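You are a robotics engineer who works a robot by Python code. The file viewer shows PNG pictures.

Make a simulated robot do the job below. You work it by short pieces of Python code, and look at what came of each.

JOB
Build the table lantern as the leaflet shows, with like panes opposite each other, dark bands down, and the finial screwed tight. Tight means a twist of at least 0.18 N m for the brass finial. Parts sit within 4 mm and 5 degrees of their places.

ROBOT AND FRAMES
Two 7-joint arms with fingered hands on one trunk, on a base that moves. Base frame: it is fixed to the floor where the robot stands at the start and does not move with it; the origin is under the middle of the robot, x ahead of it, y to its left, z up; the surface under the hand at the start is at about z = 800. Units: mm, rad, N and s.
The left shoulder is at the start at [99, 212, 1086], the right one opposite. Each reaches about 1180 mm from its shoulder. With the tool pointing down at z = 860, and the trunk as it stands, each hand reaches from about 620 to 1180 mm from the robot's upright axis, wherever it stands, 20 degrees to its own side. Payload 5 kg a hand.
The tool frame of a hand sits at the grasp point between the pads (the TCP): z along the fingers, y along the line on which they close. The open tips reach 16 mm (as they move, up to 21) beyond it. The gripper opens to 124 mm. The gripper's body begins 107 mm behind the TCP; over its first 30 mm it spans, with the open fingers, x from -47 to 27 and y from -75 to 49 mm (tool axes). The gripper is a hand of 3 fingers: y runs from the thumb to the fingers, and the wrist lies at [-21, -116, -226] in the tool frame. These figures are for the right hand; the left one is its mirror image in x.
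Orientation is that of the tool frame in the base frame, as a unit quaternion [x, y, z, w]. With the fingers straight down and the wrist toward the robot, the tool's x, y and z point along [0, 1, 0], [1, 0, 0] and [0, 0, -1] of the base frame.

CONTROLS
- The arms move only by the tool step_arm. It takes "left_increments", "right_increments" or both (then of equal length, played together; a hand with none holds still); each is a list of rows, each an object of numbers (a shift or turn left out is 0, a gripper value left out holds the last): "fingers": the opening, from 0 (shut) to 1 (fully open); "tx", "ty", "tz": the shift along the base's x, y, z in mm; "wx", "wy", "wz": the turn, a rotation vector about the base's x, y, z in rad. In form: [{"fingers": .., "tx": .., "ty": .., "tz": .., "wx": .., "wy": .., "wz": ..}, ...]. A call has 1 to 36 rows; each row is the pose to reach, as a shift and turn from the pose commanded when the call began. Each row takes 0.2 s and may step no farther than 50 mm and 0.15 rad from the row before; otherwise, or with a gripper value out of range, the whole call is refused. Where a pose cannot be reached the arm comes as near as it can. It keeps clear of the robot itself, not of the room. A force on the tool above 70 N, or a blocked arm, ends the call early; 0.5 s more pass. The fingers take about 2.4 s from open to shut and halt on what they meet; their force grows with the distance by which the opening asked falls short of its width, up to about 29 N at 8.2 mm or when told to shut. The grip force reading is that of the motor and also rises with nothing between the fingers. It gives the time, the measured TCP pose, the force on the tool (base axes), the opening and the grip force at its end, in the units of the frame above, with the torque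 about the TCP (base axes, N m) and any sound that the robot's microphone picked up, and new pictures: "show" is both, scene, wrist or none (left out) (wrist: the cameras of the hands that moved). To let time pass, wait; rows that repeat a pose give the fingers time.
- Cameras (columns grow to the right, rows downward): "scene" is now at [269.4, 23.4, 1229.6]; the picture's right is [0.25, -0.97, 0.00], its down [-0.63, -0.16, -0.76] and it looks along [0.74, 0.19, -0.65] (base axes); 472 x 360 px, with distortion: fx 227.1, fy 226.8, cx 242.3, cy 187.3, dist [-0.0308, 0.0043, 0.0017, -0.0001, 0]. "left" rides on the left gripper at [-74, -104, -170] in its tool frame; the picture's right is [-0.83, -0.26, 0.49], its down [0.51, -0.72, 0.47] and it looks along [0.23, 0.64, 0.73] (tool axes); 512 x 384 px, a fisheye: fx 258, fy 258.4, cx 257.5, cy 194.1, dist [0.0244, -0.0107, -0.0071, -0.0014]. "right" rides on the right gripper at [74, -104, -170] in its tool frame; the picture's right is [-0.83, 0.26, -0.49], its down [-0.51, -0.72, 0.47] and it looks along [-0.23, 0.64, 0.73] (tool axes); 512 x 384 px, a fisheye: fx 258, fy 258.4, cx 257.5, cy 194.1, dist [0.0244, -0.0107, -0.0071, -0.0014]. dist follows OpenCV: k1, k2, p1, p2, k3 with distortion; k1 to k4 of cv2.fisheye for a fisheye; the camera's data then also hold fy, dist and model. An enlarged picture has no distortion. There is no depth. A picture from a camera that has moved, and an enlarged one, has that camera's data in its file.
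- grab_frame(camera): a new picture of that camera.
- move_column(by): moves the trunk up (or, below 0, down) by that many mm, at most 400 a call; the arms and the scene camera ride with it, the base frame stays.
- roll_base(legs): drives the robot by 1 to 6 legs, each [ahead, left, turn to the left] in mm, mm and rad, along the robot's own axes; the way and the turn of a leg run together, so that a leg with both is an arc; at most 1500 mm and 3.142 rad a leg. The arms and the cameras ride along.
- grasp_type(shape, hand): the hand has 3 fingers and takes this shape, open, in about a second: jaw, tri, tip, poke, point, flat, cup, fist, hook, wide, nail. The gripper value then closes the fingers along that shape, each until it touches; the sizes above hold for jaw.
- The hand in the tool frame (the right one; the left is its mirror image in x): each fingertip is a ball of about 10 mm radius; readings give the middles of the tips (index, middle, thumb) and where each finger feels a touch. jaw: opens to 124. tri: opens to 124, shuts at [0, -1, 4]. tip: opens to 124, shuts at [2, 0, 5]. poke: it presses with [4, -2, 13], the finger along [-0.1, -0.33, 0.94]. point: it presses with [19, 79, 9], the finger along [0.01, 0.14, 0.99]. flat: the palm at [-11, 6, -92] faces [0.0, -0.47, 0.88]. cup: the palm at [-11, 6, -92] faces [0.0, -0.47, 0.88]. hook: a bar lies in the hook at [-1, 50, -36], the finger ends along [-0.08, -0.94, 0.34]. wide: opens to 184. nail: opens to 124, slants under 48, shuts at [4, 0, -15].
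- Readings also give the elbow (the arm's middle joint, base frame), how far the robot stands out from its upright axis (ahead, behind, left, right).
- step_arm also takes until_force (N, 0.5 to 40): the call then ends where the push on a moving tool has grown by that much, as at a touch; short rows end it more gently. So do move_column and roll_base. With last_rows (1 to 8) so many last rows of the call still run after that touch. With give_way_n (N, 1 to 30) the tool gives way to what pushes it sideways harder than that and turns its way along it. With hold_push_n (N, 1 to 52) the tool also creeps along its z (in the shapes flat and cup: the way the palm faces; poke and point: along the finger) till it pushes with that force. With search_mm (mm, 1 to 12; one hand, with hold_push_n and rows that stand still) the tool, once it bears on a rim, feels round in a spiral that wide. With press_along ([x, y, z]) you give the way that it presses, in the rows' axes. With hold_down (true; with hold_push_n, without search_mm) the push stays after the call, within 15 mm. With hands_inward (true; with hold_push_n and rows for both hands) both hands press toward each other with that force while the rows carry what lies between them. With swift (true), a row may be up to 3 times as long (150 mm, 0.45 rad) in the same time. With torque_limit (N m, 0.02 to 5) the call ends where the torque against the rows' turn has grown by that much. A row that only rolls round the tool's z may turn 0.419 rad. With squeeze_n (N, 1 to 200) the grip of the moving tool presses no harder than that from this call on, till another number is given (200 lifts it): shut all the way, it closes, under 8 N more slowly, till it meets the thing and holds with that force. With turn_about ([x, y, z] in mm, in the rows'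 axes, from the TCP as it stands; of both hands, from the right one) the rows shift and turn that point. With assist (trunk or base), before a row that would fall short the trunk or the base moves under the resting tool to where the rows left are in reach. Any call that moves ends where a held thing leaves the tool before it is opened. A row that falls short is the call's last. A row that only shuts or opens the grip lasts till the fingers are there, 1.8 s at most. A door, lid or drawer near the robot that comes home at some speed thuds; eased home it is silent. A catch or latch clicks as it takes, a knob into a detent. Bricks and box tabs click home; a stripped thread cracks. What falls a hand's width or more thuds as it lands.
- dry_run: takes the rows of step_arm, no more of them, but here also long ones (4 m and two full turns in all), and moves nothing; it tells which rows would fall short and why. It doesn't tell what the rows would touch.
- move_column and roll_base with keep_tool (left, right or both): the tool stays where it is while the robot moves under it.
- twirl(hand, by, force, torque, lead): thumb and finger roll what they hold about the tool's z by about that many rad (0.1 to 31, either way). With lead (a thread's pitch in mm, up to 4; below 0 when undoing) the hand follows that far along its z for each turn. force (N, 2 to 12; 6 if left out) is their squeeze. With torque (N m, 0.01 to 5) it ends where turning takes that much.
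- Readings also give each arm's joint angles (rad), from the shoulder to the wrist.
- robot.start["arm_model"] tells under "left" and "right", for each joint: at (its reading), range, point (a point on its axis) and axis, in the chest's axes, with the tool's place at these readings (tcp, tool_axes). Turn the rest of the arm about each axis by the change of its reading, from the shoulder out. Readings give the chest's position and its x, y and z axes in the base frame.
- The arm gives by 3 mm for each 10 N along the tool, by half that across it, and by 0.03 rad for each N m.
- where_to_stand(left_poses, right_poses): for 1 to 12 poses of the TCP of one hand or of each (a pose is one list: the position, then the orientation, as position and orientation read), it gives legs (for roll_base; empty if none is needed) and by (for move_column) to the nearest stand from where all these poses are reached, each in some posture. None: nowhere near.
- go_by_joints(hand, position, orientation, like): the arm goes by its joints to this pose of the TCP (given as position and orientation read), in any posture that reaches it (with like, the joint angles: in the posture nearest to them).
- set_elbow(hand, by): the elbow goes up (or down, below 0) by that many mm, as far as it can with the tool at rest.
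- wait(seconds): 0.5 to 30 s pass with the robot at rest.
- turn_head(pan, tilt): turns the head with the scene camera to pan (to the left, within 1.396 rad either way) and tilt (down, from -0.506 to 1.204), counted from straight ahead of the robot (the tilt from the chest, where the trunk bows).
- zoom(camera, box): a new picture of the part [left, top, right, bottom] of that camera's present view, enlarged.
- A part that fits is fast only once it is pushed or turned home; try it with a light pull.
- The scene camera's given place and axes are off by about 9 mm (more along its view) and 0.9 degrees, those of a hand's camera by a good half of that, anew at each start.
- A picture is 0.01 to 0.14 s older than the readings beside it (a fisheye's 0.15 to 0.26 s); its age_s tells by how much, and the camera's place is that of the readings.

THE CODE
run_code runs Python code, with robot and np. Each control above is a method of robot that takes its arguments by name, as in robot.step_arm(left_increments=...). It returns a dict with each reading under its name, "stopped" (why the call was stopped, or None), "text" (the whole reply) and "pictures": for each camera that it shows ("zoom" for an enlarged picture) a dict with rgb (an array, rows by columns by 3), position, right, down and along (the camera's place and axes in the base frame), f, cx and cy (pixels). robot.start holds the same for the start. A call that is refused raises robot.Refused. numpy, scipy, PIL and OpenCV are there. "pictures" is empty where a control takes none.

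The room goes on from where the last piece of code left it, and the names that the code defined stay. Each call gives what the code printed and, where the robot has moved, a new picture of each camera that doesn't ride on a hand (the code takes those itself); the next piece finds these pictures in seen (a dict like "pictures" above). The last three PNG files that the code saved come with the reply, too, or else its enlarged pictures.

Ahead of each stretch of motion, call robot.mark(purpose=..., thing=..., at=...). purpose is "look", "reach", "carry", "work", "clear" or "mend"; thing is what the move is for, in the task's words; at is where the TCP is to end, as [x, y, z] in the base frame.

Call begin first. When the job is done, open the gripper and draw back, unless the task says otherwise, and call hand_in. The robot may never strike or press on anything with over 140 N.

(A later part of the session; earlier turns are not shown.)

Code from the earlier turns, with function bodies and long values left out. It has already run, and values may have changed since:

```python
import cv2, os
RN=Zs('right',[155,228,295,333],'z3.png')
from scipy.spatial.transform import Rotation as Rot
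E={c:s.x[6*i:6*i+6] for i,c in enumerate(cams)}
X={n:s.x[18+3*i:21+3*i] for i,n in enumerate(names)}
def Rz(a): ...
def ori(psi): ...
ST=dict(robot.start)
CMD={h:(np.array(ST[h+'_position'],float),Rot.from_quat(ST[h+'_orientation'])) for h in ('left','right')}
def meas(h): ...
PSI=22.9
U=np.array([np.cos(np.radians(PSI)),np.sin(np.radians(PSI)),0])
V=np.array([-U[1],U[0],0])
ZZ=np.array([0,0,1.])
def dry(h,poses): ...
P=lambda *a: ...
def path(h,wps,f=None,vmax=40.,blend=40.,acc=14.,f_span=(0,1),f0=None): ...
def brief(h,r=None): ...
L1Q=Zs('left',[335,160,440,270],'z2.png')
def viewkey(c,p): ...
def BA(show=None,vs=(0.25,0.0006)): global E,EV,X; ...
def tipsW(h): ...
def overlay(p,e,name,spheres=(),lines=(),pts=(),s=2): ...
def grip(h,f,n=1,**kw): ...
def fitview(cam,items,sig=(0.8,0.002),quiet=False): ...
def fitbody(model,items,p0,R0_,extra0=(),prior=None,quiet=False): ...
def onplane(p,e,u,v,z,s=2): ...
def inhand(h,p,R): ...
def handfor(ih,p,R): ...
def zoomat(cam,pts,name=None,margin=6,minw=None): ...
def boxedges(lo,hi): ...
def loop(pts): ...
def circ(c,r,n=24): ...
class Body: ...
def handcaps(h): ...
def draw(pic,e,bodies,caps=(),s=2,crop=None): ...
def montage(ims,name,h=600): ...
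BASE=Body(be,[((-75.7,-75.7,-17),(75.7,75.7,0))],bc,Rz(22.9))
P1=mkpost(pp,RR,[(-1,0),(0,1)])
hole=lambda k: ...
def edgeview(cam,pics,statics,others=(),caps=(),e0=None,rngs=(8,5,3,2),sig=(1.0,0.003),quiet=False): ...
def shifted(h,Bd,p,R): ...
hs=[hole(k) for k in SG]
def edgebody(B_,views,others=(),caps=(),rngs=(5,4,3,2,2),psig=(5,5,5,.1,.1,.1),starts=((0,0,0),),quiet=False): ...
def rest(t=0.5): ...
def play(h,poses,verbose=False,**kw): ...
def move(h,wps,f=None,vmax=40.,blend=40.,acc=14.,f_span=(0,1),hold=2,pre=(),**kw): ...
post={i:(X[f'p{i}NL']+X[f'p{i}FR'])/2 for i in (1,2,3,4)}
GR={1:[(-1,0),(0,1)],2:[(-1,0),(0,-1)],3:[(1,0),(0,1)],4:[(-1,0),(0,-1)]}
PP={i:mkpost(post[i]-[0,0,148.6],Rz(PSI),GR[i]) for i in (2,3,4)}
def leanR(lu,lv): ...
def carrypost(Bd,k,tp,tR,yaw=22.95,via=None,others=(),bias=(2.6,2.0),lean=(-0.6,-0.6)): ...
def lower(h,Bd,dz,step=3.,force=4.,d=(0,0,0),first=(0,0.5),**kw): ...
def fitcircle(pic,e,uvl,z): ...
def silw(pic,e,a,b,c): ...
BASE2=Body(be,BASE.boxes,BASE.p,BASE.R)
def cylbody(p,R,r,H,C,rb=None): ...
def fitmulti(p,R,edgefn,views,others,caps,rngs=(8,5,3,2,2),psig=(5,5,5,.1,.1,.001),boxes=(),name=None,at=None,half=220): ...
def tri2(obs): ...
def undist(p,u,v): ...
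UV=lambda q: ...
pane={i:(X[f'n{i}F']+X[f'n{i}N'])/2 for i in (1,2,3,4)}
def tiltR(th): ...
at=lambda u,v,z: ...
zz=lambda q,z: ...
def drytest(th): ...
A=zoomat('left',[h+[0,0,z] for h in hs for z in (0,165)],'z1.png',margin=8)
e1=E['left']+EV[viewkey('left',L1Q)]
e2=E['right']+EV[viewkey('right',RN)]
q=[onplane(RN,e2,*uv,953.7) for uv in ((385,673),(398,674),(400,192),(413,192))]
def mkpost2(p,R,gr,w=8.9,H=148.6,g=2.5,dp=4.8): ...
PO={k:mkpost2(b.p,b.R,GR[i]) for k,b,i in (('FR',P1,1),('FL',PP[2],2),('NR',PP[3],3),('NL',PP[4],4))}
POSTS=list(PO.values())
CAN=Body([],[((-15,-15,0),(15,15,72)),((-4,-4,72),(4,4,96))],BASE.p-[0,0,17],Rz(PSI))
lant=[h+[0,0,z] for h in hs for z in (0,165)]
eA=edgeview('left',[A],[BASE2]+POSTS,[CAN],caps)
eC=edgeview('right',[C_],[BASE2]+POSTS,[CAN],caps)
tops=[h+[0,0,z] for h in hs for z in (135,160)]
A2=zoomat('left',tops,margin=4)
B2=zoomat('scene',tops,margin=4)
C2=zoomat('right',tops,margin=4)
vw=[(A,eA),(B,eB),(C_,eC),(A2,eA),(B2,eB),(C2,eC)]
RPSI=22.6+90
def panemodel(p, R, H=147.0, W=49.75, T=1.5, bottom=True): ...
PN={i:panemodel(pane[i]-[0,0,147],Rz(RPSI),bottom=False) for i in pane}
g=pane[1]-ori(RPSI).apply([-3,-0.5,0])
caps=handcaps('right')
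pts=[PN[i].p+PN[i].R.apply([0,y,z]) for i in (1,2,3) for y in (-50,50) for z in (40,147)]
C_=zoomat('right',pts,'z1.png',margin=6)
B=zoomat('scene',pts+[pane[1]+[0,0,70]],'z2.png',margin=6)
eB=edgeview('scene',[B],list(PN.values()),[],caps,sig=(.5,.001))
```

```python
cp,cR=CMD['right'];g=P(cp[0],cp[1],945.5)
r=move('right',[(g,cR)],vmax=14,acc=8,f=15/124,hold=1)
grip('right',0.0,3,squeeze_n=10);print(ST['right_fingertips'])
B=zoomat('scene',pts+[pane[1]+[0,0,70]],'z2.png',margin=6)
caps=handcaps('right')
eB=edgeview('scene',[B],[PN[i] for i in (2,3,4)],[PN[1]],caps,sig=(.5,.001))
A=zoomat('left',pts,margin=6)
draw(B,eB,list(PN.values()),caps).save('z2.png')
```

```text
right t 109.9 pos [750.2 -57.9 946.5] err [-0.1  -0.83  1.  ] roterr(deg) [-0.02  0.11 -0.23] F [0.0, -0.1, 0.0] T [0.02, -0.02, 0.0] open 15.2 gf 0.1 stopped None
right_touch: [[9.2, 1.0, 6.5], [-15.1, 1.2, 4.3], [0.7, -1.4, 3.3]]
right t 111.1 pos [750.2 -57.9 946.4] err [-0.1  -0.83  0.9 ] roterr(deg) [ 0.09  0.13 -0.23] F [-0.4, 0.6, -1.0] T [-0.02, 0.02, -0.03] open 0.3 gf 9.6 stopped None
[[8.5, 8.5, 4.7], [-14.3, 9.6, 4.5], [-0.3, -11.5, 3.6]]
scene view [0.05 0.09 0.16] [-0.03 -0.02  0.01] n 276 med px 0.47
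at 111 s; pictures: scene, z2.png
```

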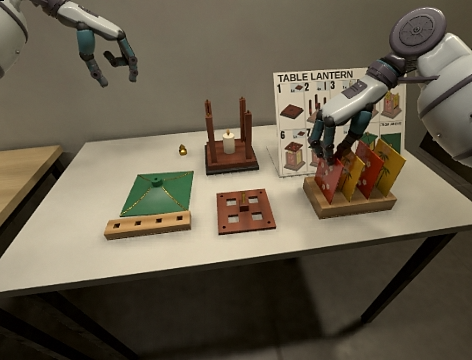

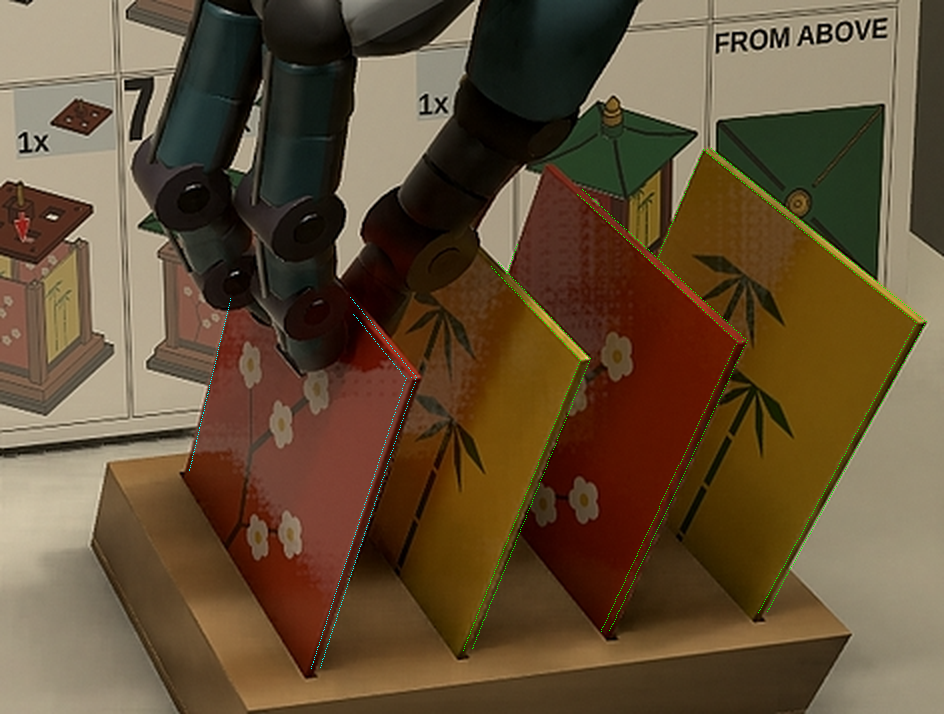

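```python
robot.mark(purpose='carry',thing='red pane',at=at(55,0,974).tolist())
cp,cR=CMD['right']
r=move('right',[(cp+[0,0,70],cR)],vmax=18,acc=5,hold=3)
pts1=[pane[1]+U*y+ZZ*z for y in (-55,55) for z in (-90,90)]
B=zoomat('scene',pts1,'z1.png',margin=6);A=zoomat('left',pts1,'z2.png',margin=4,minw=40)
```

```text
right_touch: [[9.1, 0.1, 6.0], [-16.0, 0.8, 3.7], [1.1, -2.4, 3.8]]
right t 113.4 pos [ 751.2  -59.4 1013.5] err [ 0.9  -2.33 -2.  ] roterr(deg) [-0.02  0.11 -0.23] F [0.3, 0.2, -0.2] T [0.01, 0.04, -0.01] open 0.3 gf 9.8 stopped None
at 113 s; pictures: scene, z1.png, z2.png
```

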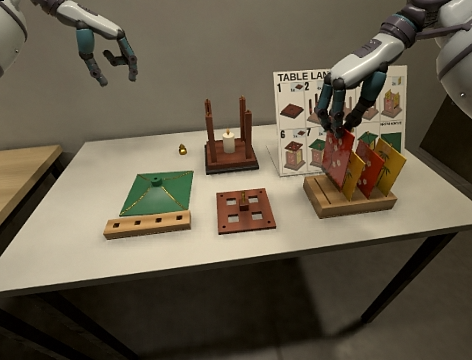

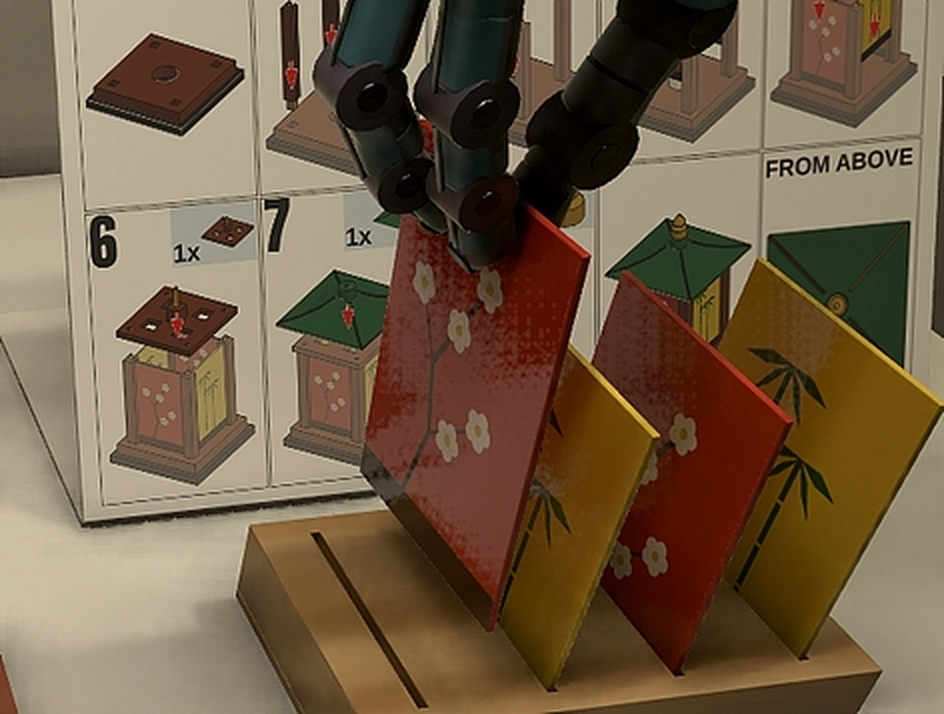

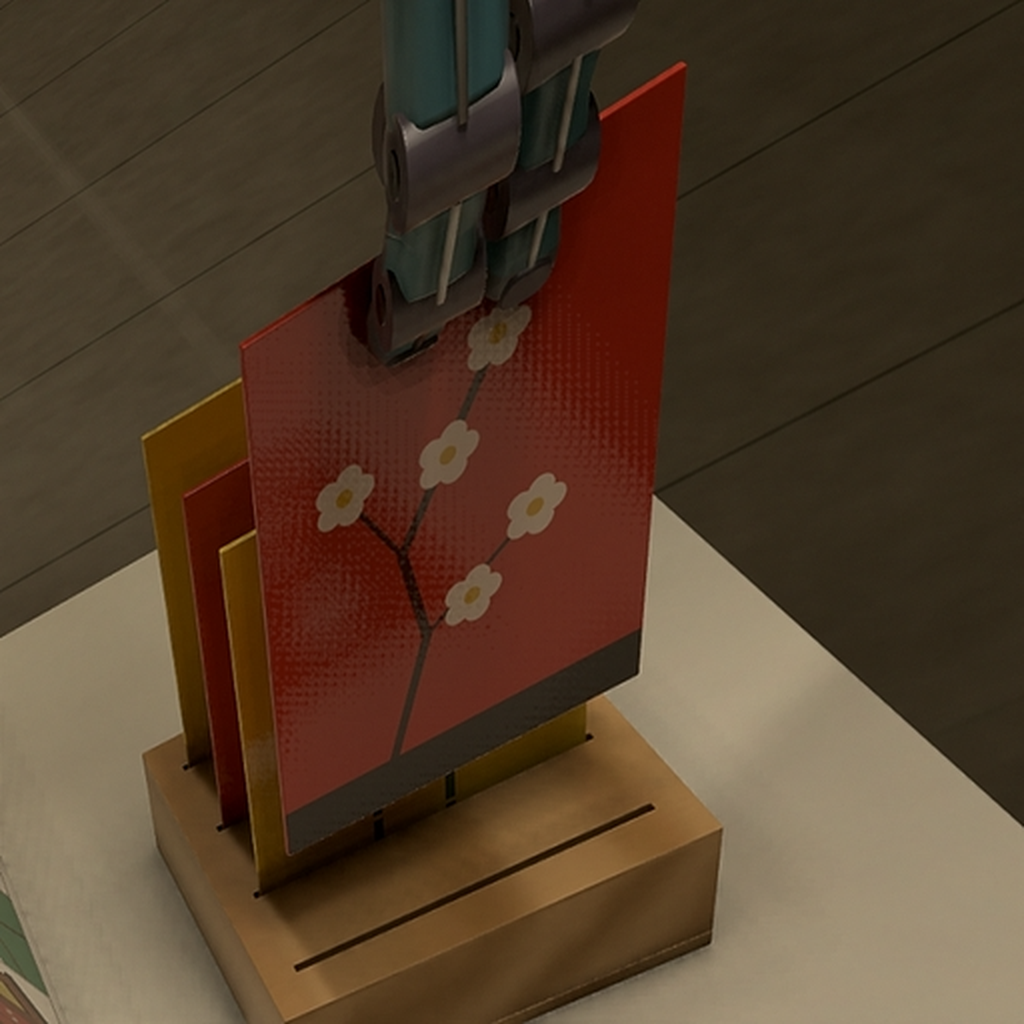

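```python
eA=fitview('left',[(A,dict(nrNL=(722,829),n2F=(222,549),n3F=(185,497),n4F=(143,439)))],sig=(1.5,0.003))
eB=fitview('scene',[(B,dict(n2N=(656,436),n3F=(626,271),n3N=(790,421),n4F=(760,259),nrFL=(249,525)))],sig=(.5,.001))
def pm(H,W=49.75):
    return dict(tN=P(0,W,H),tF=P(0,-W,H),bN=P(1.5,W,0),bF=P(1.5,-W,0))
pp,RR,ex=fitbody(pm,[(A,eA,dict(tF=(242,345),tN=(684,63),bF=(287,855),bN=(638,674))),(B,eB,dict(tN=(586,256),bN=(489,631),bF=(360,470),tF=(424,120)))],pane[1]+[0,0,-80],Rz(RPSI),extra0=(146,))
print(UV(pp),UV(pp+RR.apply([0,0,ex[0]])),UV(meas('right')[0]))
```

```text
left view corr [-0.3   1.16 -0.02] [-0.03  0.16 -0.1 ] res px 0.8877156683814746
scene view corr [0.03 0.1  0.25] [-0.01 -0.01 -0.01] res px 0.5328223984660099
pos [756.49 -68.95 875.42] sd [0.17 0.26 0.23] yaw 115.15 axis tilt(deg) U,V [0.55 4.2 ] sd [0.12 0.08 0.17] extra [147.35] max res px 0.96
[-253.2  -231.9   875.42] [-251.78 -221.09 1022.37] [-254.36 -221.04 1013.5 ]
at 113 s; pictures: none, as the robot has not moved
```

```python
HP=147.3
def groove(k,dirv):
    b=PO[k];top=b.p+b.R.apply([0,0,148.6]);cands=[b.R.apply([a,c,0]) for a,c in((1,0),(0,1),(-1,0),(0,-1))]
    n=max(cands,key=lambda x:x@dirv);return top+n*6.0
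def slot(k1,k2):
    d=hole(k2)-hole(k1);d/=np.linalg.norm(d);a=groove(k1,d);b=groove(k2,-d)
    return (a+b)/2,np.degrees(np.arctan2(*(b-a)[[1,0]]))-90
SL=dict(far=slot('FR','FL'),near=slot('NR','NL'),left=slot('FL','NL'),right=slot('FR','NR'))
for k,(c,y) in SL.items(): print(k,UV(c),y)
def mkpane(p,R):
    b=panemodel(p,R,H=HP);return b
N1=mkpane(pp,RR)
def carrypane(Bd,sl,vias,hz=13):
    ih=inhand('right',Bd.p,Bd.R);c,y=SL[sl]
    hp,hR=handfor(ih,c+[0,0,hz],Rz(y));cp,cR=CMD['right']
    dR=(hR*cR.inv()).as_rotvec()
    wps=[(p,Rot.from_rotvec(dR*t)*cR) for p,t in vias]+[(hp+[0,0,14],hR),(hp,hR)]
    ps=path('right',wps,blend=[60]*len(vias)+[13],vmax=34,acc=9)
    txt=dry('right',[(p,R) for p,R,f in ps]);print(txt.split('\n')[0]);assert 'every row' in txt
    lowest=np.array([UV(p+R.apply(ih[0])) for p,R,f in ps]);print(lowest[::2].round(0).tolist())
    play('right',ps+[ps[-1]]*3)
    mp,mR=meas('right');Bd.p=mp+mR.apply(ih[0]);Bd.R=mR*ih[1]
def panereport(Bd,sl):
    c,y=SL[sl];Rs=Rz(y)
    out=[Rs.inv().apply(Bd.p+Bd.R.apply([0,s*49.75,0])-c)-[0,s*49.75,0] for s in (1,-1)]
    top=Rs.inv().apply(Bd.p+Bd.R.apply([0,0,HP])-c)
    print('lower corners off (across,along,z)',out,'top',top);return out
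def measpane(Bd,sl,others=(),rngs=(8,5,4,3,2,2),starts=((0,0,0),),camsel=('left','scene','right'),half=330):
    caps=handcaps('right')+handcaps('left');c,y=SL[sl];panereport(Bd,sl)
    ends=[c+Rz(y).apply([0,s*62,z]) for s in (1,-1) for z in (-15,25)]
    allp=ends+[Bd.p+Bd.R.apply([0,s*50,HP]) for s in (1,-1)]+[h+[0,0,80] for h in hs]
    vw=[]
    for cam in camsel:
        pics=[zoomat(cam,allp,margin=4),zoomat(cam,ends,margin=3)]
        e=edgeview(cam,pics,[BASE2]+POSTS,[Bd,CAN]+list(others),caps,sig=(1.5,0.003) if cam!='scene' else (0.5,0.001))
        vw+=[(p,e) for p in pics]
    edgebody(Bd,vw,POSTS+[CAN]+list(others),caps,rngs=rngs,starts=starts,quiet=True)
    out=panereport(Bd,sl)
    montage([draw(p,e,[Bd]+POSTS+list(others),caps) for p,e in vw[1::2]],'z1.png',600)
    montage([draw(p,e,[Bd]+POSTS+list(others),caps,s=1) for p,e in vw[0::2]],'z2.png',512)
    return out,vw
carrypane(N1,'far',[(at(-240,-200,1110),0.1),(at(-130,-90,1152),0.7)])
out,vw=measpane(N1,'far')
```

```text
far [ 55.15  -0.25 983.05] 23.003434613363197
near [-55.25   0.06 983.15] 22.93486713359232
left [ -0.23  54.98 983.13] -247.46250777172915
right [ -0.2  -55.01 983.05] -246.98594987751298
every row is in reach
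[[-252.0, -228.0, 886.0], [-245.0, -219.0, 928.0], [-223.0, -193.0, 976.0], [-196.0, -163.0, 989.0], [-168.0, -133.0, 1000.0], [-134.0, -102.0, 1010.0], [-78.0, -68.0, 1013.0], [-19.0, -38.0, 1011.0], [30.0, -13.0, 1011.0], [55.0, -1.0, 1002.0]]
right_touch: [[7.5, 0.4, 4.8], [-15.9, 1.5, 3.5], [0.4, -3.1, 4.0]]
right t 118.1 pos [ 950.3  266.8 1134.3] err [ 0.13 -0.21 -0.23] roterr(deg) [-0.   -0.14  0.04] F [-1.2, 0.5, -0.5] T [0.0, -0.03, -0.01] open 0.3 gf 9.7 stopped None
lower corners off (across,along,z) [array([ 0.32, -0.39, 12.72]), array([ 0.39, -0.39, 12.82])] top [  0.02  -0.24 160.07]
left view [-1.02  2.28  2.17] [0.01 0.16 0.06] n 1031 med px 0.25
scene view [-0.26  0.54  0.38] [-0.06  0.03  0.01] n 1024 med px 0.26
right view [0.72 1.44 1.36] [ 0.04 -0.03  0.04] n 1293 med px 0.3
pos [952.88 262.85 992.68] sd [0.07 0.08 0.1 ] yaw 23.5 lean U,V [-0.27  0.66] sd [0.06 0.06 0.06] n [126, 70, 148, 64, 112, 78] med 0.26
lower corners off (across,along,z) [array([ 1.24, -2.43,  9.06]), array([ 2.1 , -2.42, 10.21])] top [  0.97  -0.72 156.92]
at 118 s; pictures: scene, z1.png, z2.png
```

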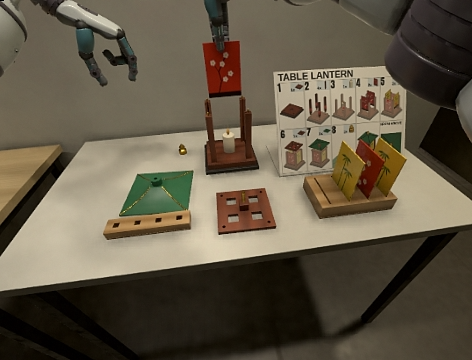

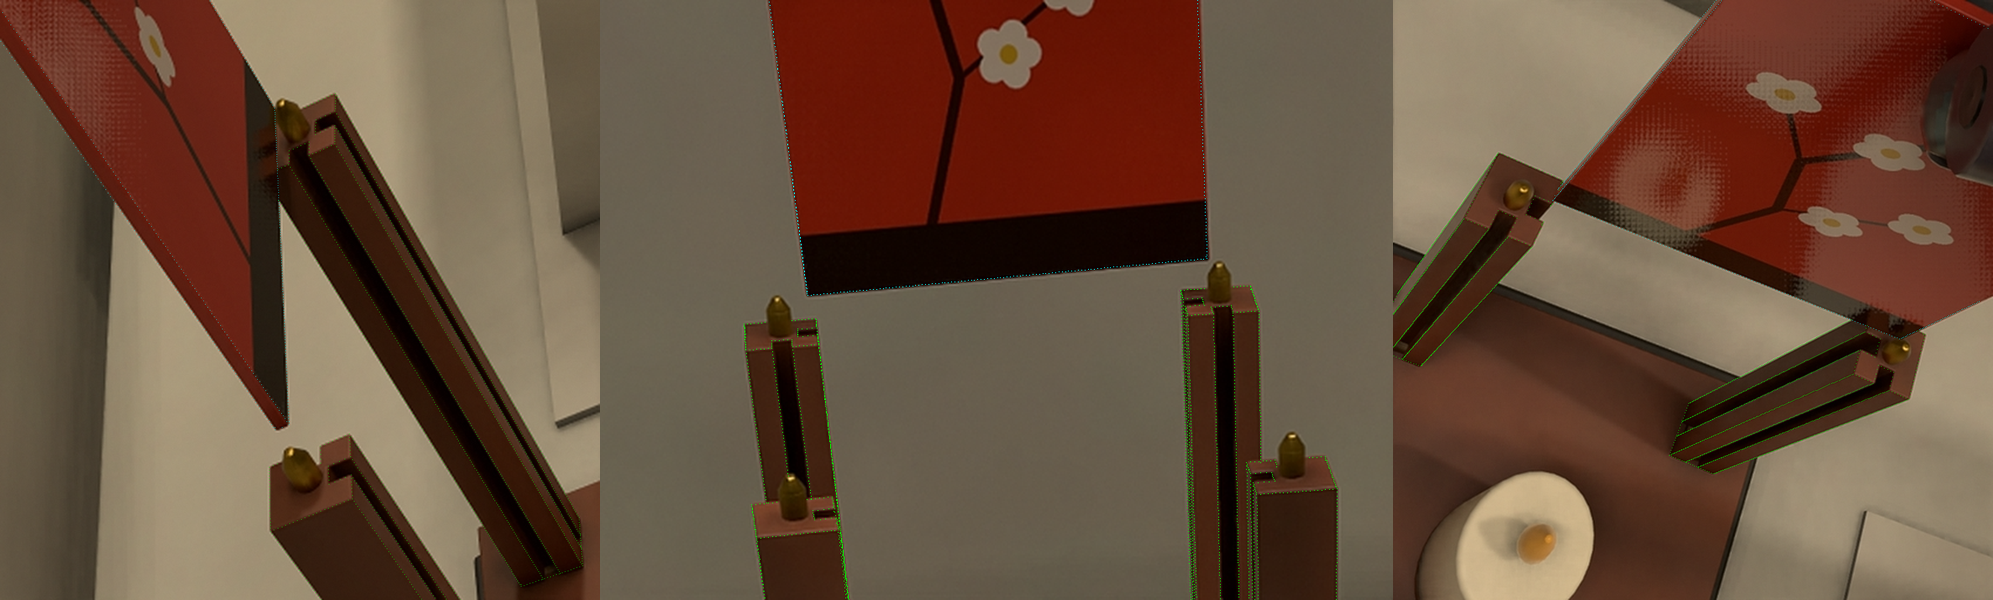

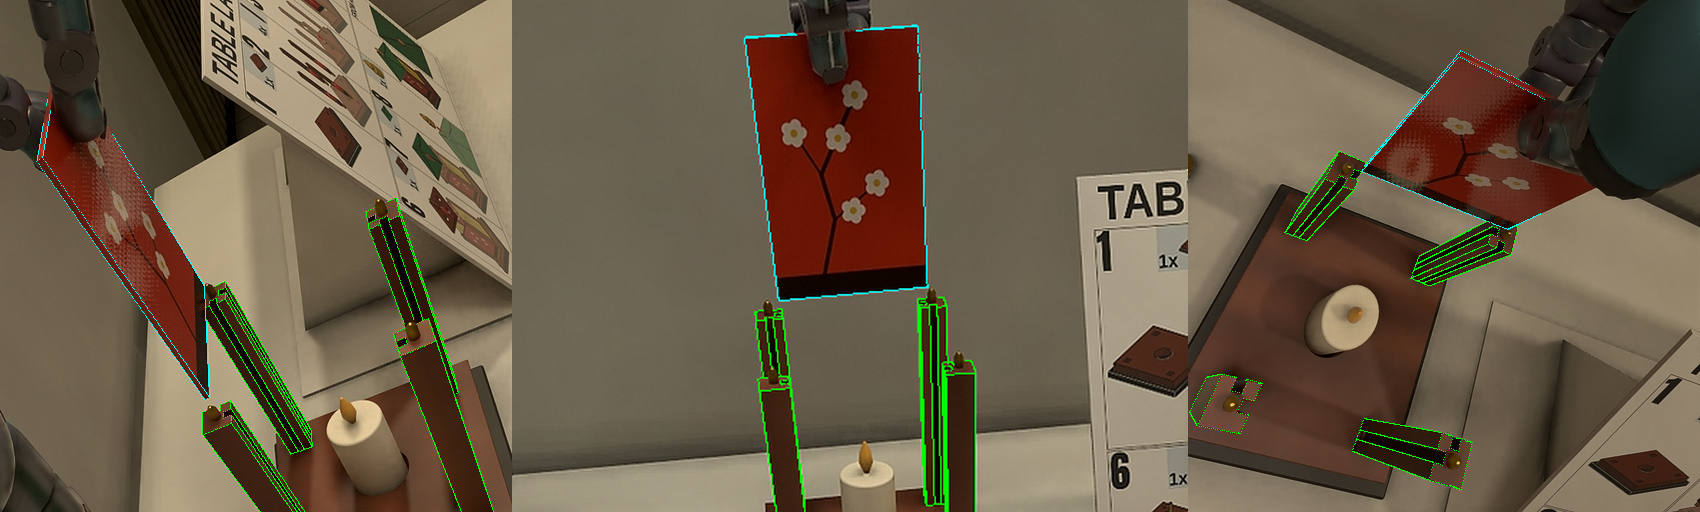

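```python
def alignpane(Bd,sl,hz=3.,gain=1.0):
    c,y=SL[sl];tgt=c+[0,0,hz]
    hp,hR=shifted('right',Bd,Bd.p+(tgt-Bd.p)*[gain,gain,1],Rz(y));cp,cR=CMD['right']
    mid=hp.copy();mid[2]=cp[2]+(hp[2]-cp[2])*0.25
    play('right',[(mid,hR,None),((mid+hp)/2,hR,None)]+[(hp,hR,None)]*4)
    Bd.p=tgt;Bd.R=Rz(y)
alignpane(N1,'far')
out,vw=measpane(N1,'far')
```

```text
right_touch: [[8.4, -0.4, 5.4], [-16.7, 0.6, 4.2], [2.0, -3.0, 3.9]]
right t 119.4 pos [ 950.2  266.5 1127.9] err [ 1.23 -0.85 -0.04] roterr(deg) [-0.12  0.08 -0.27] F [-1.5, 0.3, -0.5] T [0.04, 0.0, 0.01] open 0.3 gf 9.4 stopped None
lower corners off (across,along,z) [array([-0., -0.,  3.]), array([ 0., -0.,  3.])] top [  0.    0.  150.3]
left view [-0.65  2.03  1.43] [-0.01  0.16  0.09] n 1017 med px 0.25
scene view [-0.21  0.42  0.43] [-0.06  0.03  0.  ] n 993 med px 0.48
right view [1.48 0.88 2.73] [0.11 0.03 0.01] n 1229 med px 0.31
pos [949.99 263.57 986.77] sd [0.07 0.08 0.1 ] yaw 22.98 lean U,V [0.24 0.04] sd [0.06 0.05 0.06] n [124, 72, 149, 67, 112, 77] med 0.45
lower corners off (across,along,z) [array([-0.7 , -0.64,  3.69]), array([-0.73, -0.64,  3.75])] top [ -0.11  -0.54 151.02]
at 119 s; pictures: scene, z1.png, z2.png
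```

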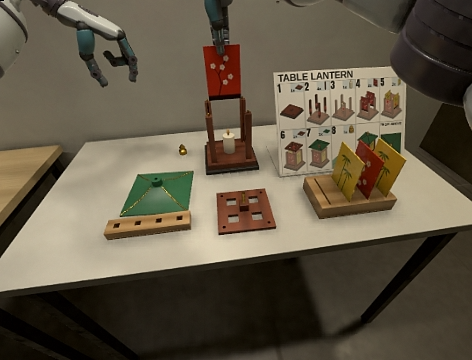

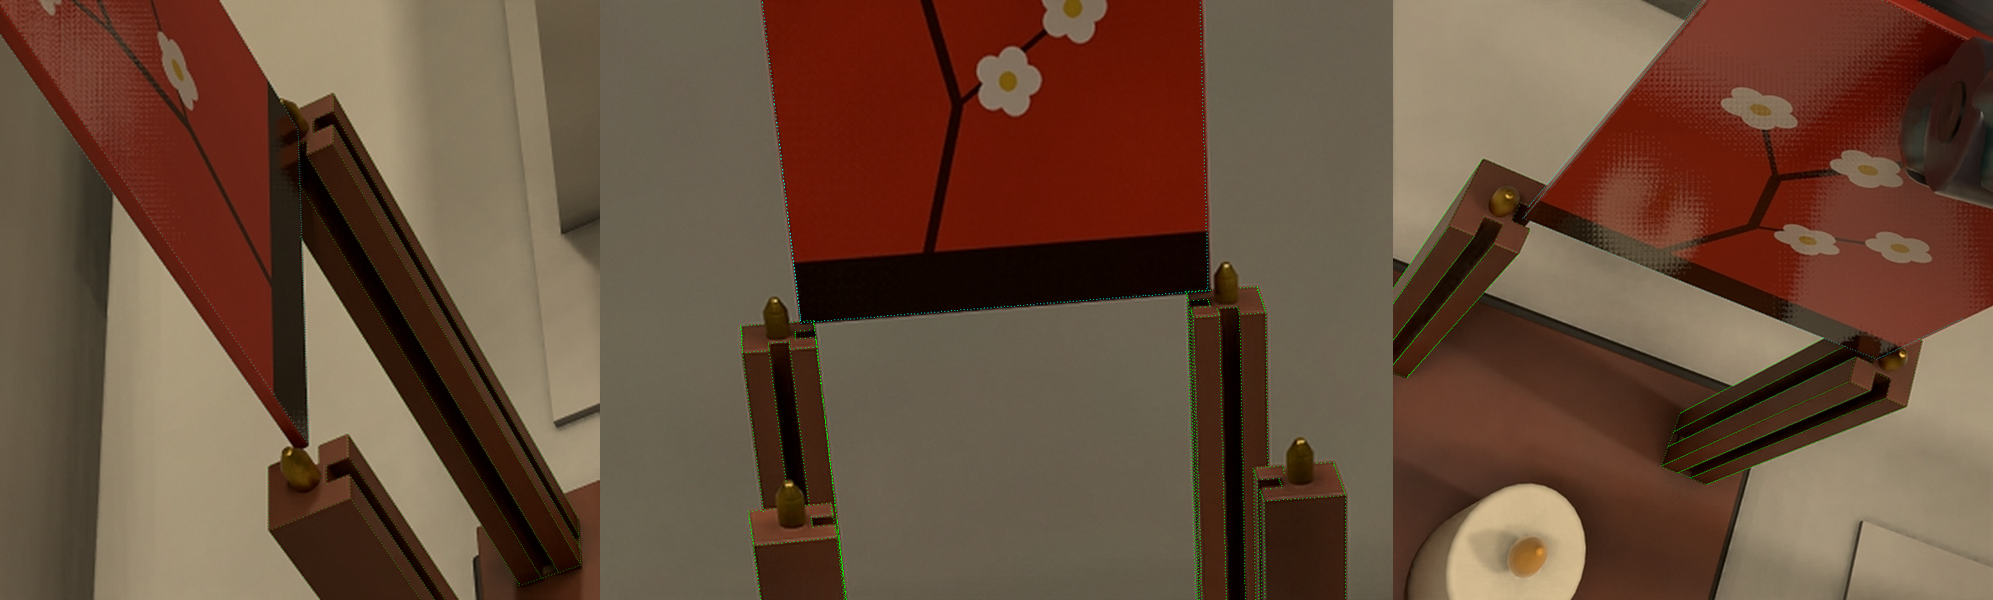

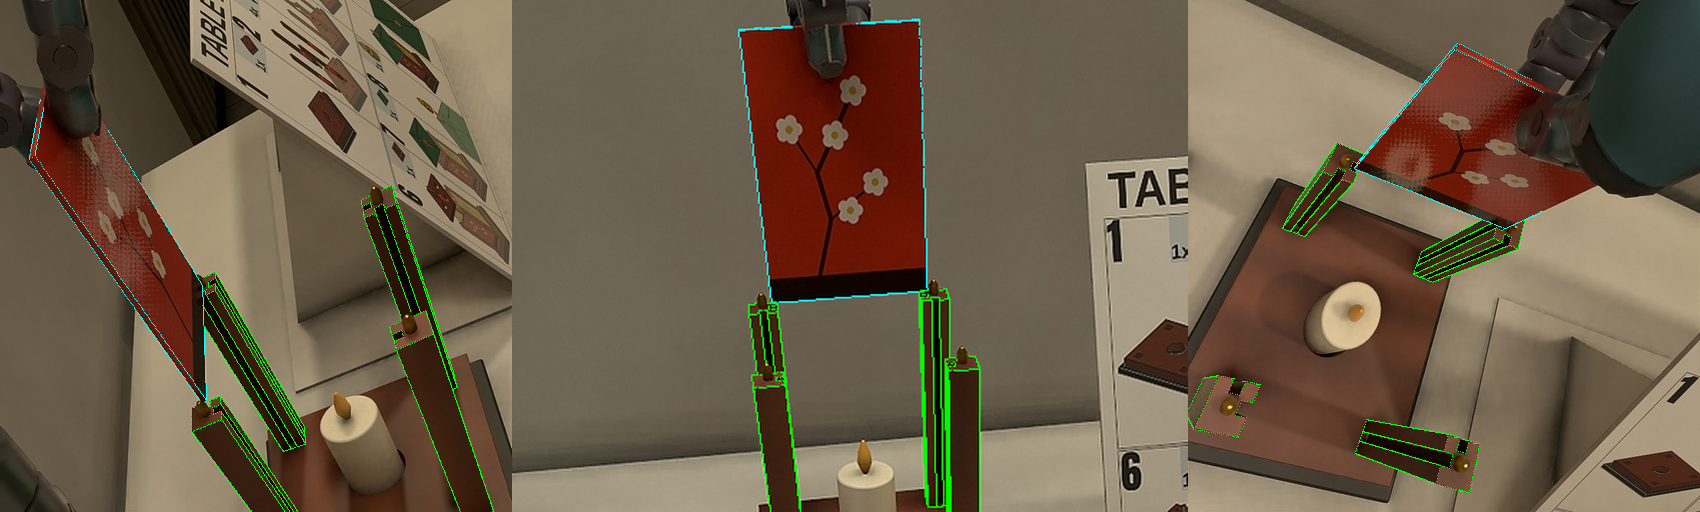

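```python
def slidepane(Bd,sl,out):
    c,y=SL[sl];m=np.mean(out,0);d=-Rz(y).apply([m[0],m[1],0])*0.9
    cp,cR=CMD['right'];z0=cp[2];total=m[2]+148.7+4
    zs=[0.3,1.2,2.5,4,6,9]+list(np.linspace(14,total,29))
    r=play('right',[(cp+d-ZZ*z,cR,None) for z in zs],until_force=3.0)
    dz=z0-CMD['right'][0][2];print('down',dz,'of',m[2]+148.7)
    Bd.p=Bd.p+d-ZZ*dz
    rest(0.5);brief('right')
def lookin(Bd,sl,others=()):
    caps=handcaps('right')+handcaps('left');vw=[]
    for cam in ('left','scene'):
        pic=zoomat(cam,lant,margin=4)
        e=edgeview(cam,[pic],[BASE2]+POSTS,[Bd,CAN]+list(others),caps,sig=(1.5,0.003) if cam!='scene' else (0.5,0.001));vw.append((pic,e))
    montage([draw(p,e,[Bd]+POSTS+[CAN]+list(others),caps) for p,e in vw],'z1.png',700)
    return vw
slidepane(N1,'far',out)
vw=lookin(N1,'far')
```

```text
right_touch: [[6.6, 0.7, 5.1], [-15.5, 1.6, 3.8], [1.4, -2.2, 4.8]]
right t 127.2 pos [948.6 267.6 974.8] err [-0.74 -0.53 -0.03] roterr(deg) [-0.12  0.08 -0.27] F [-0.2, 0.2, 0.6] T [-0.01, -0.04, 0.01] open 0.3 gf 10.2 stopped stopped in row 35 (right hand): the force on the tool changed by as much as was asked; the commanded pose now lies on the row's line, as far along as the tool got
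down 153.11461062997716 of 152.42080795756345
right t 127.7 pos [948.7 267.5 974.8] err [-0.64 -0.63 -0.03] roterr(deg) [-0.12  0.08 -0.27] F [-0.1, 0.7, 0.4] T [0.0, -0.04, 0.02] open 0.3 gf 9.3 stopped None
left view [-0.31  2.88  1.95] [0.11 0.13 0.03] n 674 med px 0.26
scene view [-0.12  0.3   0.58] [-0.05  0.01  0.04] n 749 med px 0.27
at 128 s; pictures: scene, z1.png
```

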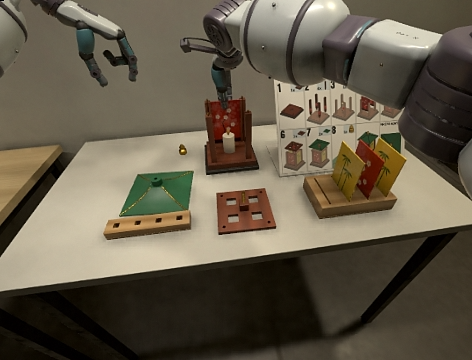

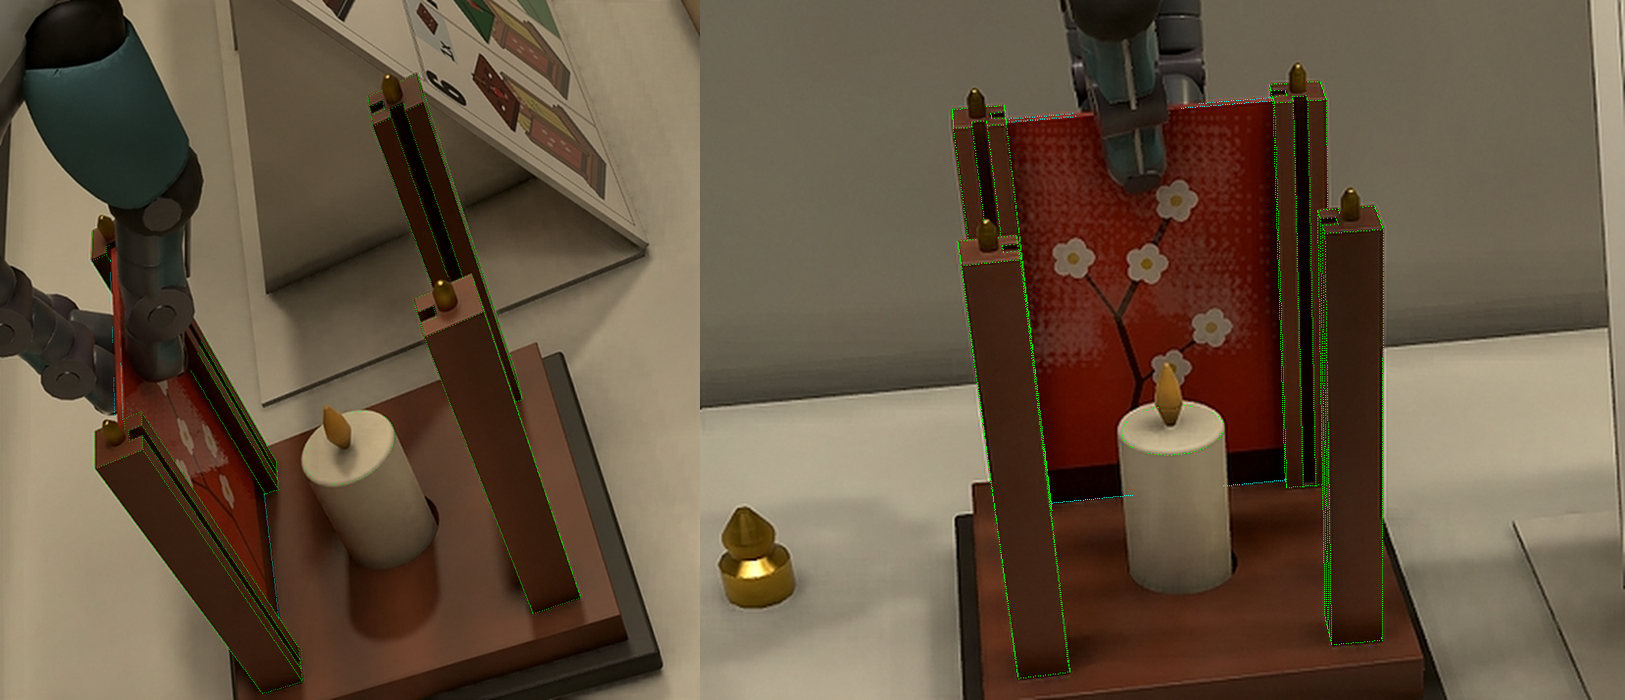

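```python
def topane(i,thing,Rg,z=945.5,xoff=-3):
    cp,cR=CMD['right']
    g=pane[i]-Rg.apply([xoff,-0.5,4.5]);g[2]+=z-4.5-pane[i][2]
    dR=(Rg*cR.inv()).as_rotvec();Rt=lambda t:Rot.from_rotvec(dR*t)*cR
    wps=[(cp+[0,0,68],cR),(at(-150,-110,1045),Rt(0.55)),(g+[0,0,85],Rg),(g,Rg)]
    ps=path('right',wps,blend=[30,70,38],acc=9,vmax=36,f=16/124,f0=20/124)
    txt=dry('right',[(p,R) for p,R,f in ps]);print(txt.split('\n')[0]);assert 'every row' in txt
    robot.mark(purpose='clear',thing='pane',at=(cp+[0,0,68]).tolist())
    play('right',[(cp,cR,20/124)])
    robot.mark(purpose='reach',thing=thing,at=g.tolist())
    play('right',ps+[ps[-1]]*2)
    print([UV(t) for t in tipsW('right')],UV(pane[i]))
    B=zoomat('scene',[pane[i]+U*y+ZZ*z for y in (-55,55) for z in (-110,60)],'z1.png',margin=6)
topane(3,'red pane',ori(RPSI))
```

```text
every row is in reach
right t 129.0 pos [948.8 267.5 974.5] err [-0.54 -0.63 -0.33] roterr(deg) [-0.12  0.08 -0.27] F [1.0, 1.8, 0.1] T [0.0, -0.01, 0.0] open 18.7 gf 0.1 stopped None
right t 133.7 pos [ 786.7 -145.2  947.2] err [-0.88  0.59  1.7 ] roterr(deg) [ 0.09  0.13 -0.23] F [0.4, -0.6, 0.6] T [0.03, 0.03, -0.02] open 16.4 gf 0.0 stopped None
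[array([-264.29, -296.3 ,  942.76]), array([-239.08, -295.53,  942.12]), array([-255.02, -332.19,  943.26])] [-251.47 -315.3   953.76]
at 134 s; pictures: scene, z1.png
```

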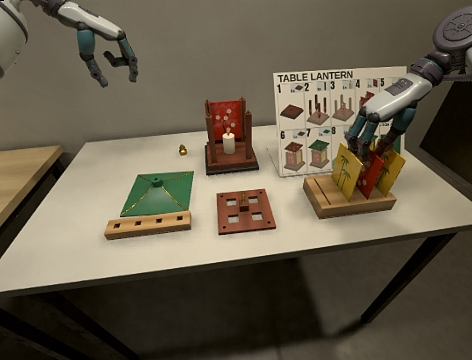

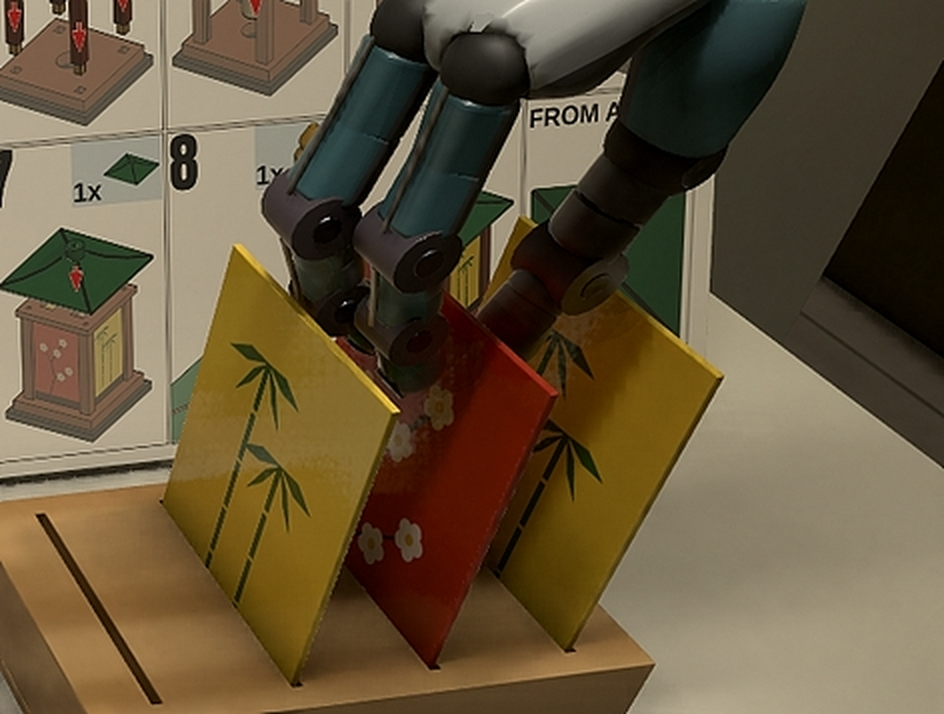

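```python
h0=(P(751.2,-59.4,1013.5),ori(RPSI-0.2))
IHP=(h0[1].inv().apply(pp+RR.apply([1.0,-1.5,-2.5])-h0[0]),h0[1].inv()*RR)
grip('right',0.0,3,squeeze_n=10);print(ST['right_fingertips'])
mp,mR=meas('right');N3=mkpane(mp+mR.apply(IHP[0]),mR*IHP[1])
robot.mark(purpose='carry',thing='red pane',at=at(-55,0,974).tolist())
def carrypane(Bd,sl,vias,hz=13,lift=(3,9,18,30),blend=None):
    ih=inhand('right',Bd.p,Bd.R);c,y=SL[sl]
    hp,hR=handfor(ih,c+[0,0,hz],Rz(y));cp,cR=CMD['right']
    dR=(hR*cR.inv()).as_rotvec()
    wps=[(p,Rot.from_rotvec(dR*t)*cR) for p,t in vias]+[(hp+[0,0,12],hR),(hp,hR)]
    up=[(cp+[0,0,z],cR,None) for z in lift];CMD['right']=(up[-1][0],cR)
    ps=up+path('right',wps,blend=(blend or [60]*len(vias))+[11],vmax=36,acc=12);CMD['right']=(cp,cR)
    txt=dry('right',[(p,R) for p,R,f in ps]);print(txt.split('\n')[0]);assert 'every row' in txt
    lowest=np.array([UV(p+R.apply(ih[0])) for p,R,f in ps]);print(lowest[::2].round(0).tolist())
    play('right',ps+[ps[-1]]*3)
    mp,mR=meas('right');Bd.p=mp+mR.apply(ih[0]);Bd.R=mR*ih[1]
cp,cR=CMD['right']
carrypane(N3,'near',[(zz(cp,1150),0.0),(at(-150,-110,1152),0.65)],hz=14,blend=[45,60])
out,vw=measpane(N3,'near',[N1],rngs=(14,10,7,5,4,3,2,2),starts=((0,0,0),(3,1,0),(-3,-1,0)))
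```

```text
right_touch: [[9.2, 0.4, 5.4], [-15.9, 1.4, 4.0], [0.0, -3.0, 4.4]]
right t 135.3 pos [ 786.9 -145.1  947.1] err [-0.68  0.69  1.6 ] roterr(deg) [ 0.2   0.16 -0.34] F [1.0, 0.2, -0.7] T [0.04, 0.01, -0.06] open 0.0 gf 9.9 stopped None
[[8.8, 7.1, 5.7], [-16.3, 9.1, 3.9], [0.8, -11.5, 2.2]]
every row is in reach
[[-252.0, -325.0, 808.0], [-252.0, -325.0, 823.0], [-252.0, -325.0, 847.0], [-252.0, -325.0, 905.0], [-252.0, -324.0, 975.0], [-232.0, -285.0, 1010.0], [-208.0, -234.0, 1010.0], [-183.0, -184.0, 1011.0], [-157.0, -133.0, 1011.0], [-122.0, -81.0, 1010.0], [-81.0, -31.0, 1010.0], [-56.0, -1.0, 1005.0]]
right_touch: [[7.9, -0.9, 5.0], [-17.0, 0.7, 3.8], [1.0, -3.5, 4.1]]
right t 140.8 pos [ 847.2  224.7 1139.5] err [ 0.35 -0.63  1.37] roterr(deg) [-0.05 -0.15  0.25] F [0.0, -0.4, -0.5] T [-0.02, -0.03, 0.0] open 0.0 gf 10.0 stopped None
lower corners off (across,along,z) [array([ 0.18, -0.98, 15.28]), array([ 0.61, -0.98, 15.47])] top [  0.09  -0.7  162.68]
left view [-0.48  1.69  2.63] [0.03 0.17 0.04] n 794 med px 0.26
scene view [-0.27  0.37  0.55] [-0.06  0.02  0.06] n 789 med px 0.27
right view [-0.43  0.88  3.13] [0.08 0.   0.07] n 1007 med px 0.26
pos [848.97 220.06 997.89] sd [0.06 0.07 0.09] yaw 22.76 lean U,V [-0.13  0.51] sd [0.05 0.05 0.06] n [140, 67, 148, 58, 110, 81] med 0.26
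lower corners off (across,along,z) [array([-0.15, -1.72, 14.3 ]), array([-0.46, -1.72, 15.19])] top [ -0.64  -0.4  162.04]
at 141 s; pictures: scene, z1.png, z2.png
```

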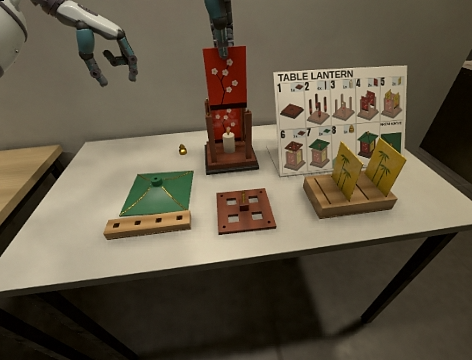

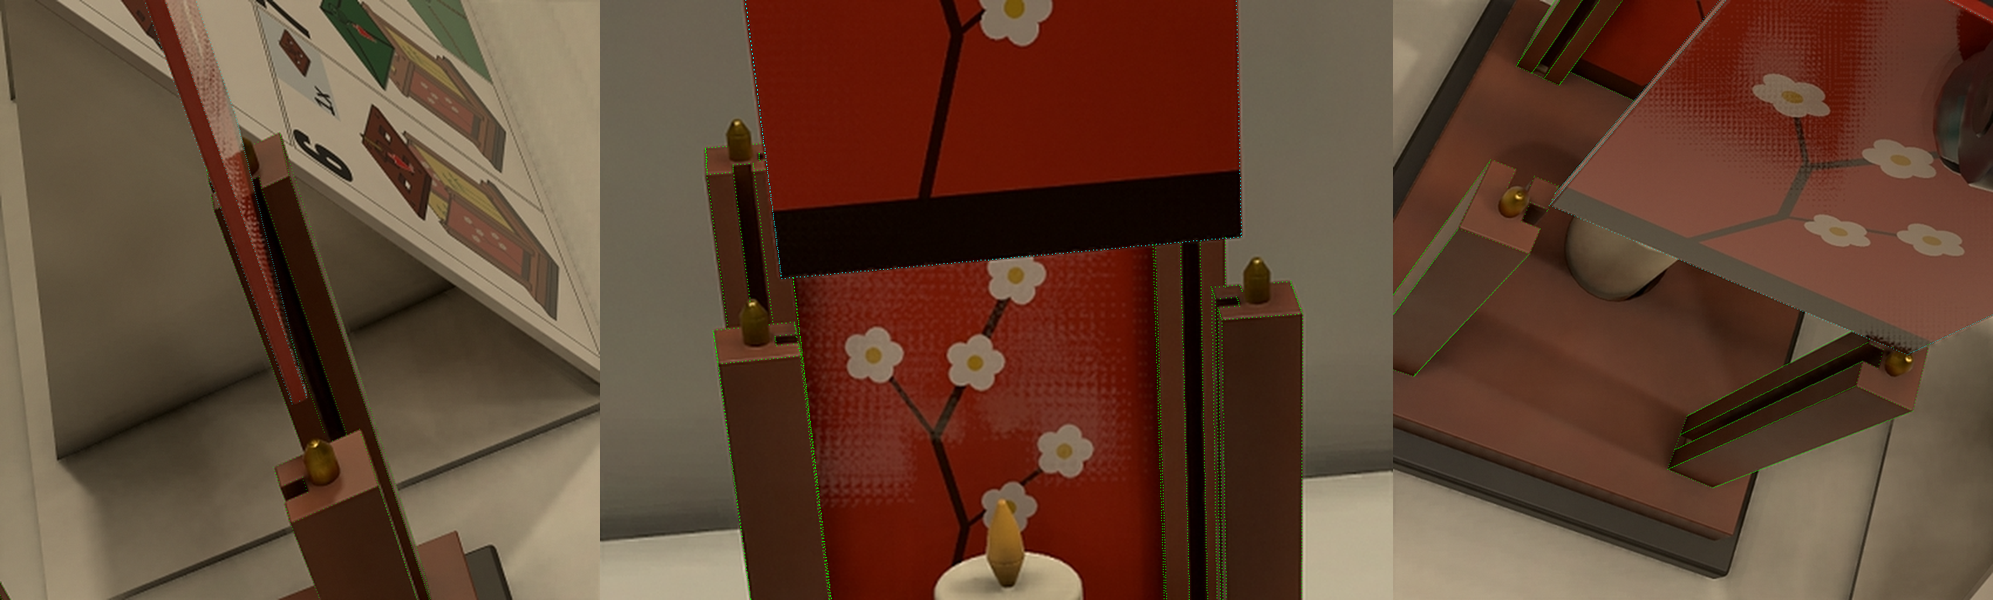

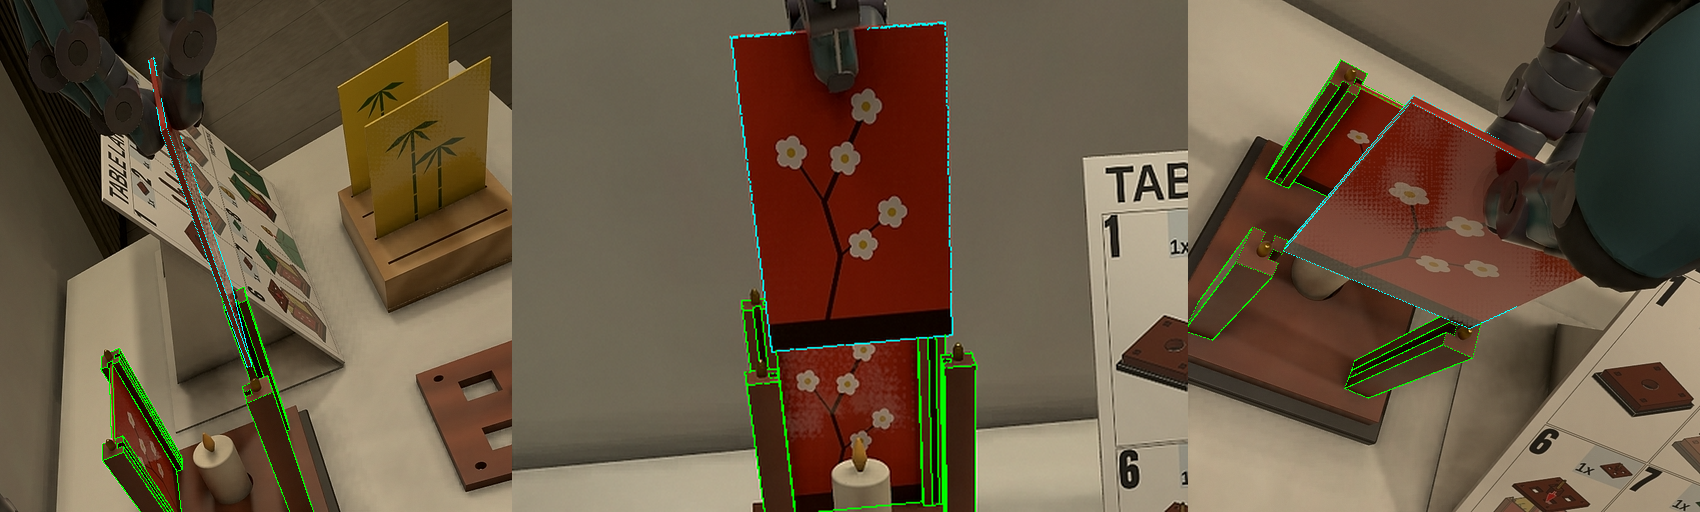

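```python
alignpane(N3,'near')
out,vw=measpane(N3,'near',[N1])
os.remove('z2.png')
```

```text
right_touch: [[7.8, 0.3, 4.6], [-16.3, 0.5, 3.6], [1.4, -3.0, 4.0]]
right t 142.1 pos [ 847.1  225.5 1126.9] err [-0.14 -0.48  0.48] roterr(deg) [-0.02  0.18  0.09] F [-0.8, -0.7, -0.5] T [-0.02, -0.01, -0.02] open 0.0 gf 9.9 stopped None
lower corners off (across,along,z) [array([0., 0., 3.]), array([-0.,  0.,  3.])] top [  0.    0.  150.3]
left view [-0.39  2.12  2.32] [0.02 0.16 0.01] n 788 med px 0.25
scene view [-0.23  0.38  0.47] [-0.06  0.01  0.05] n 731 med px 0.28
right view [0.66 2.12 1.67] [0.02 0.16 0.21] n 954 med px 0.26
pos [847.87 221.45 985.2 ] sd [0.06 0.07 0.09] yaw 22.72 lean U,V [0.28 0.05] sd [0.05 0.05 0.06] n [134, 70, 148, 67, 111, 84] med 0.26
lower corners off (across,along,z) [array([-0.58, -0.01,  2.01]), array([-0.95, -0.  ,  2.1 ])] top [ -0.05   0.12 149.36]
at 142 s; pictures: scene, z1.png
```

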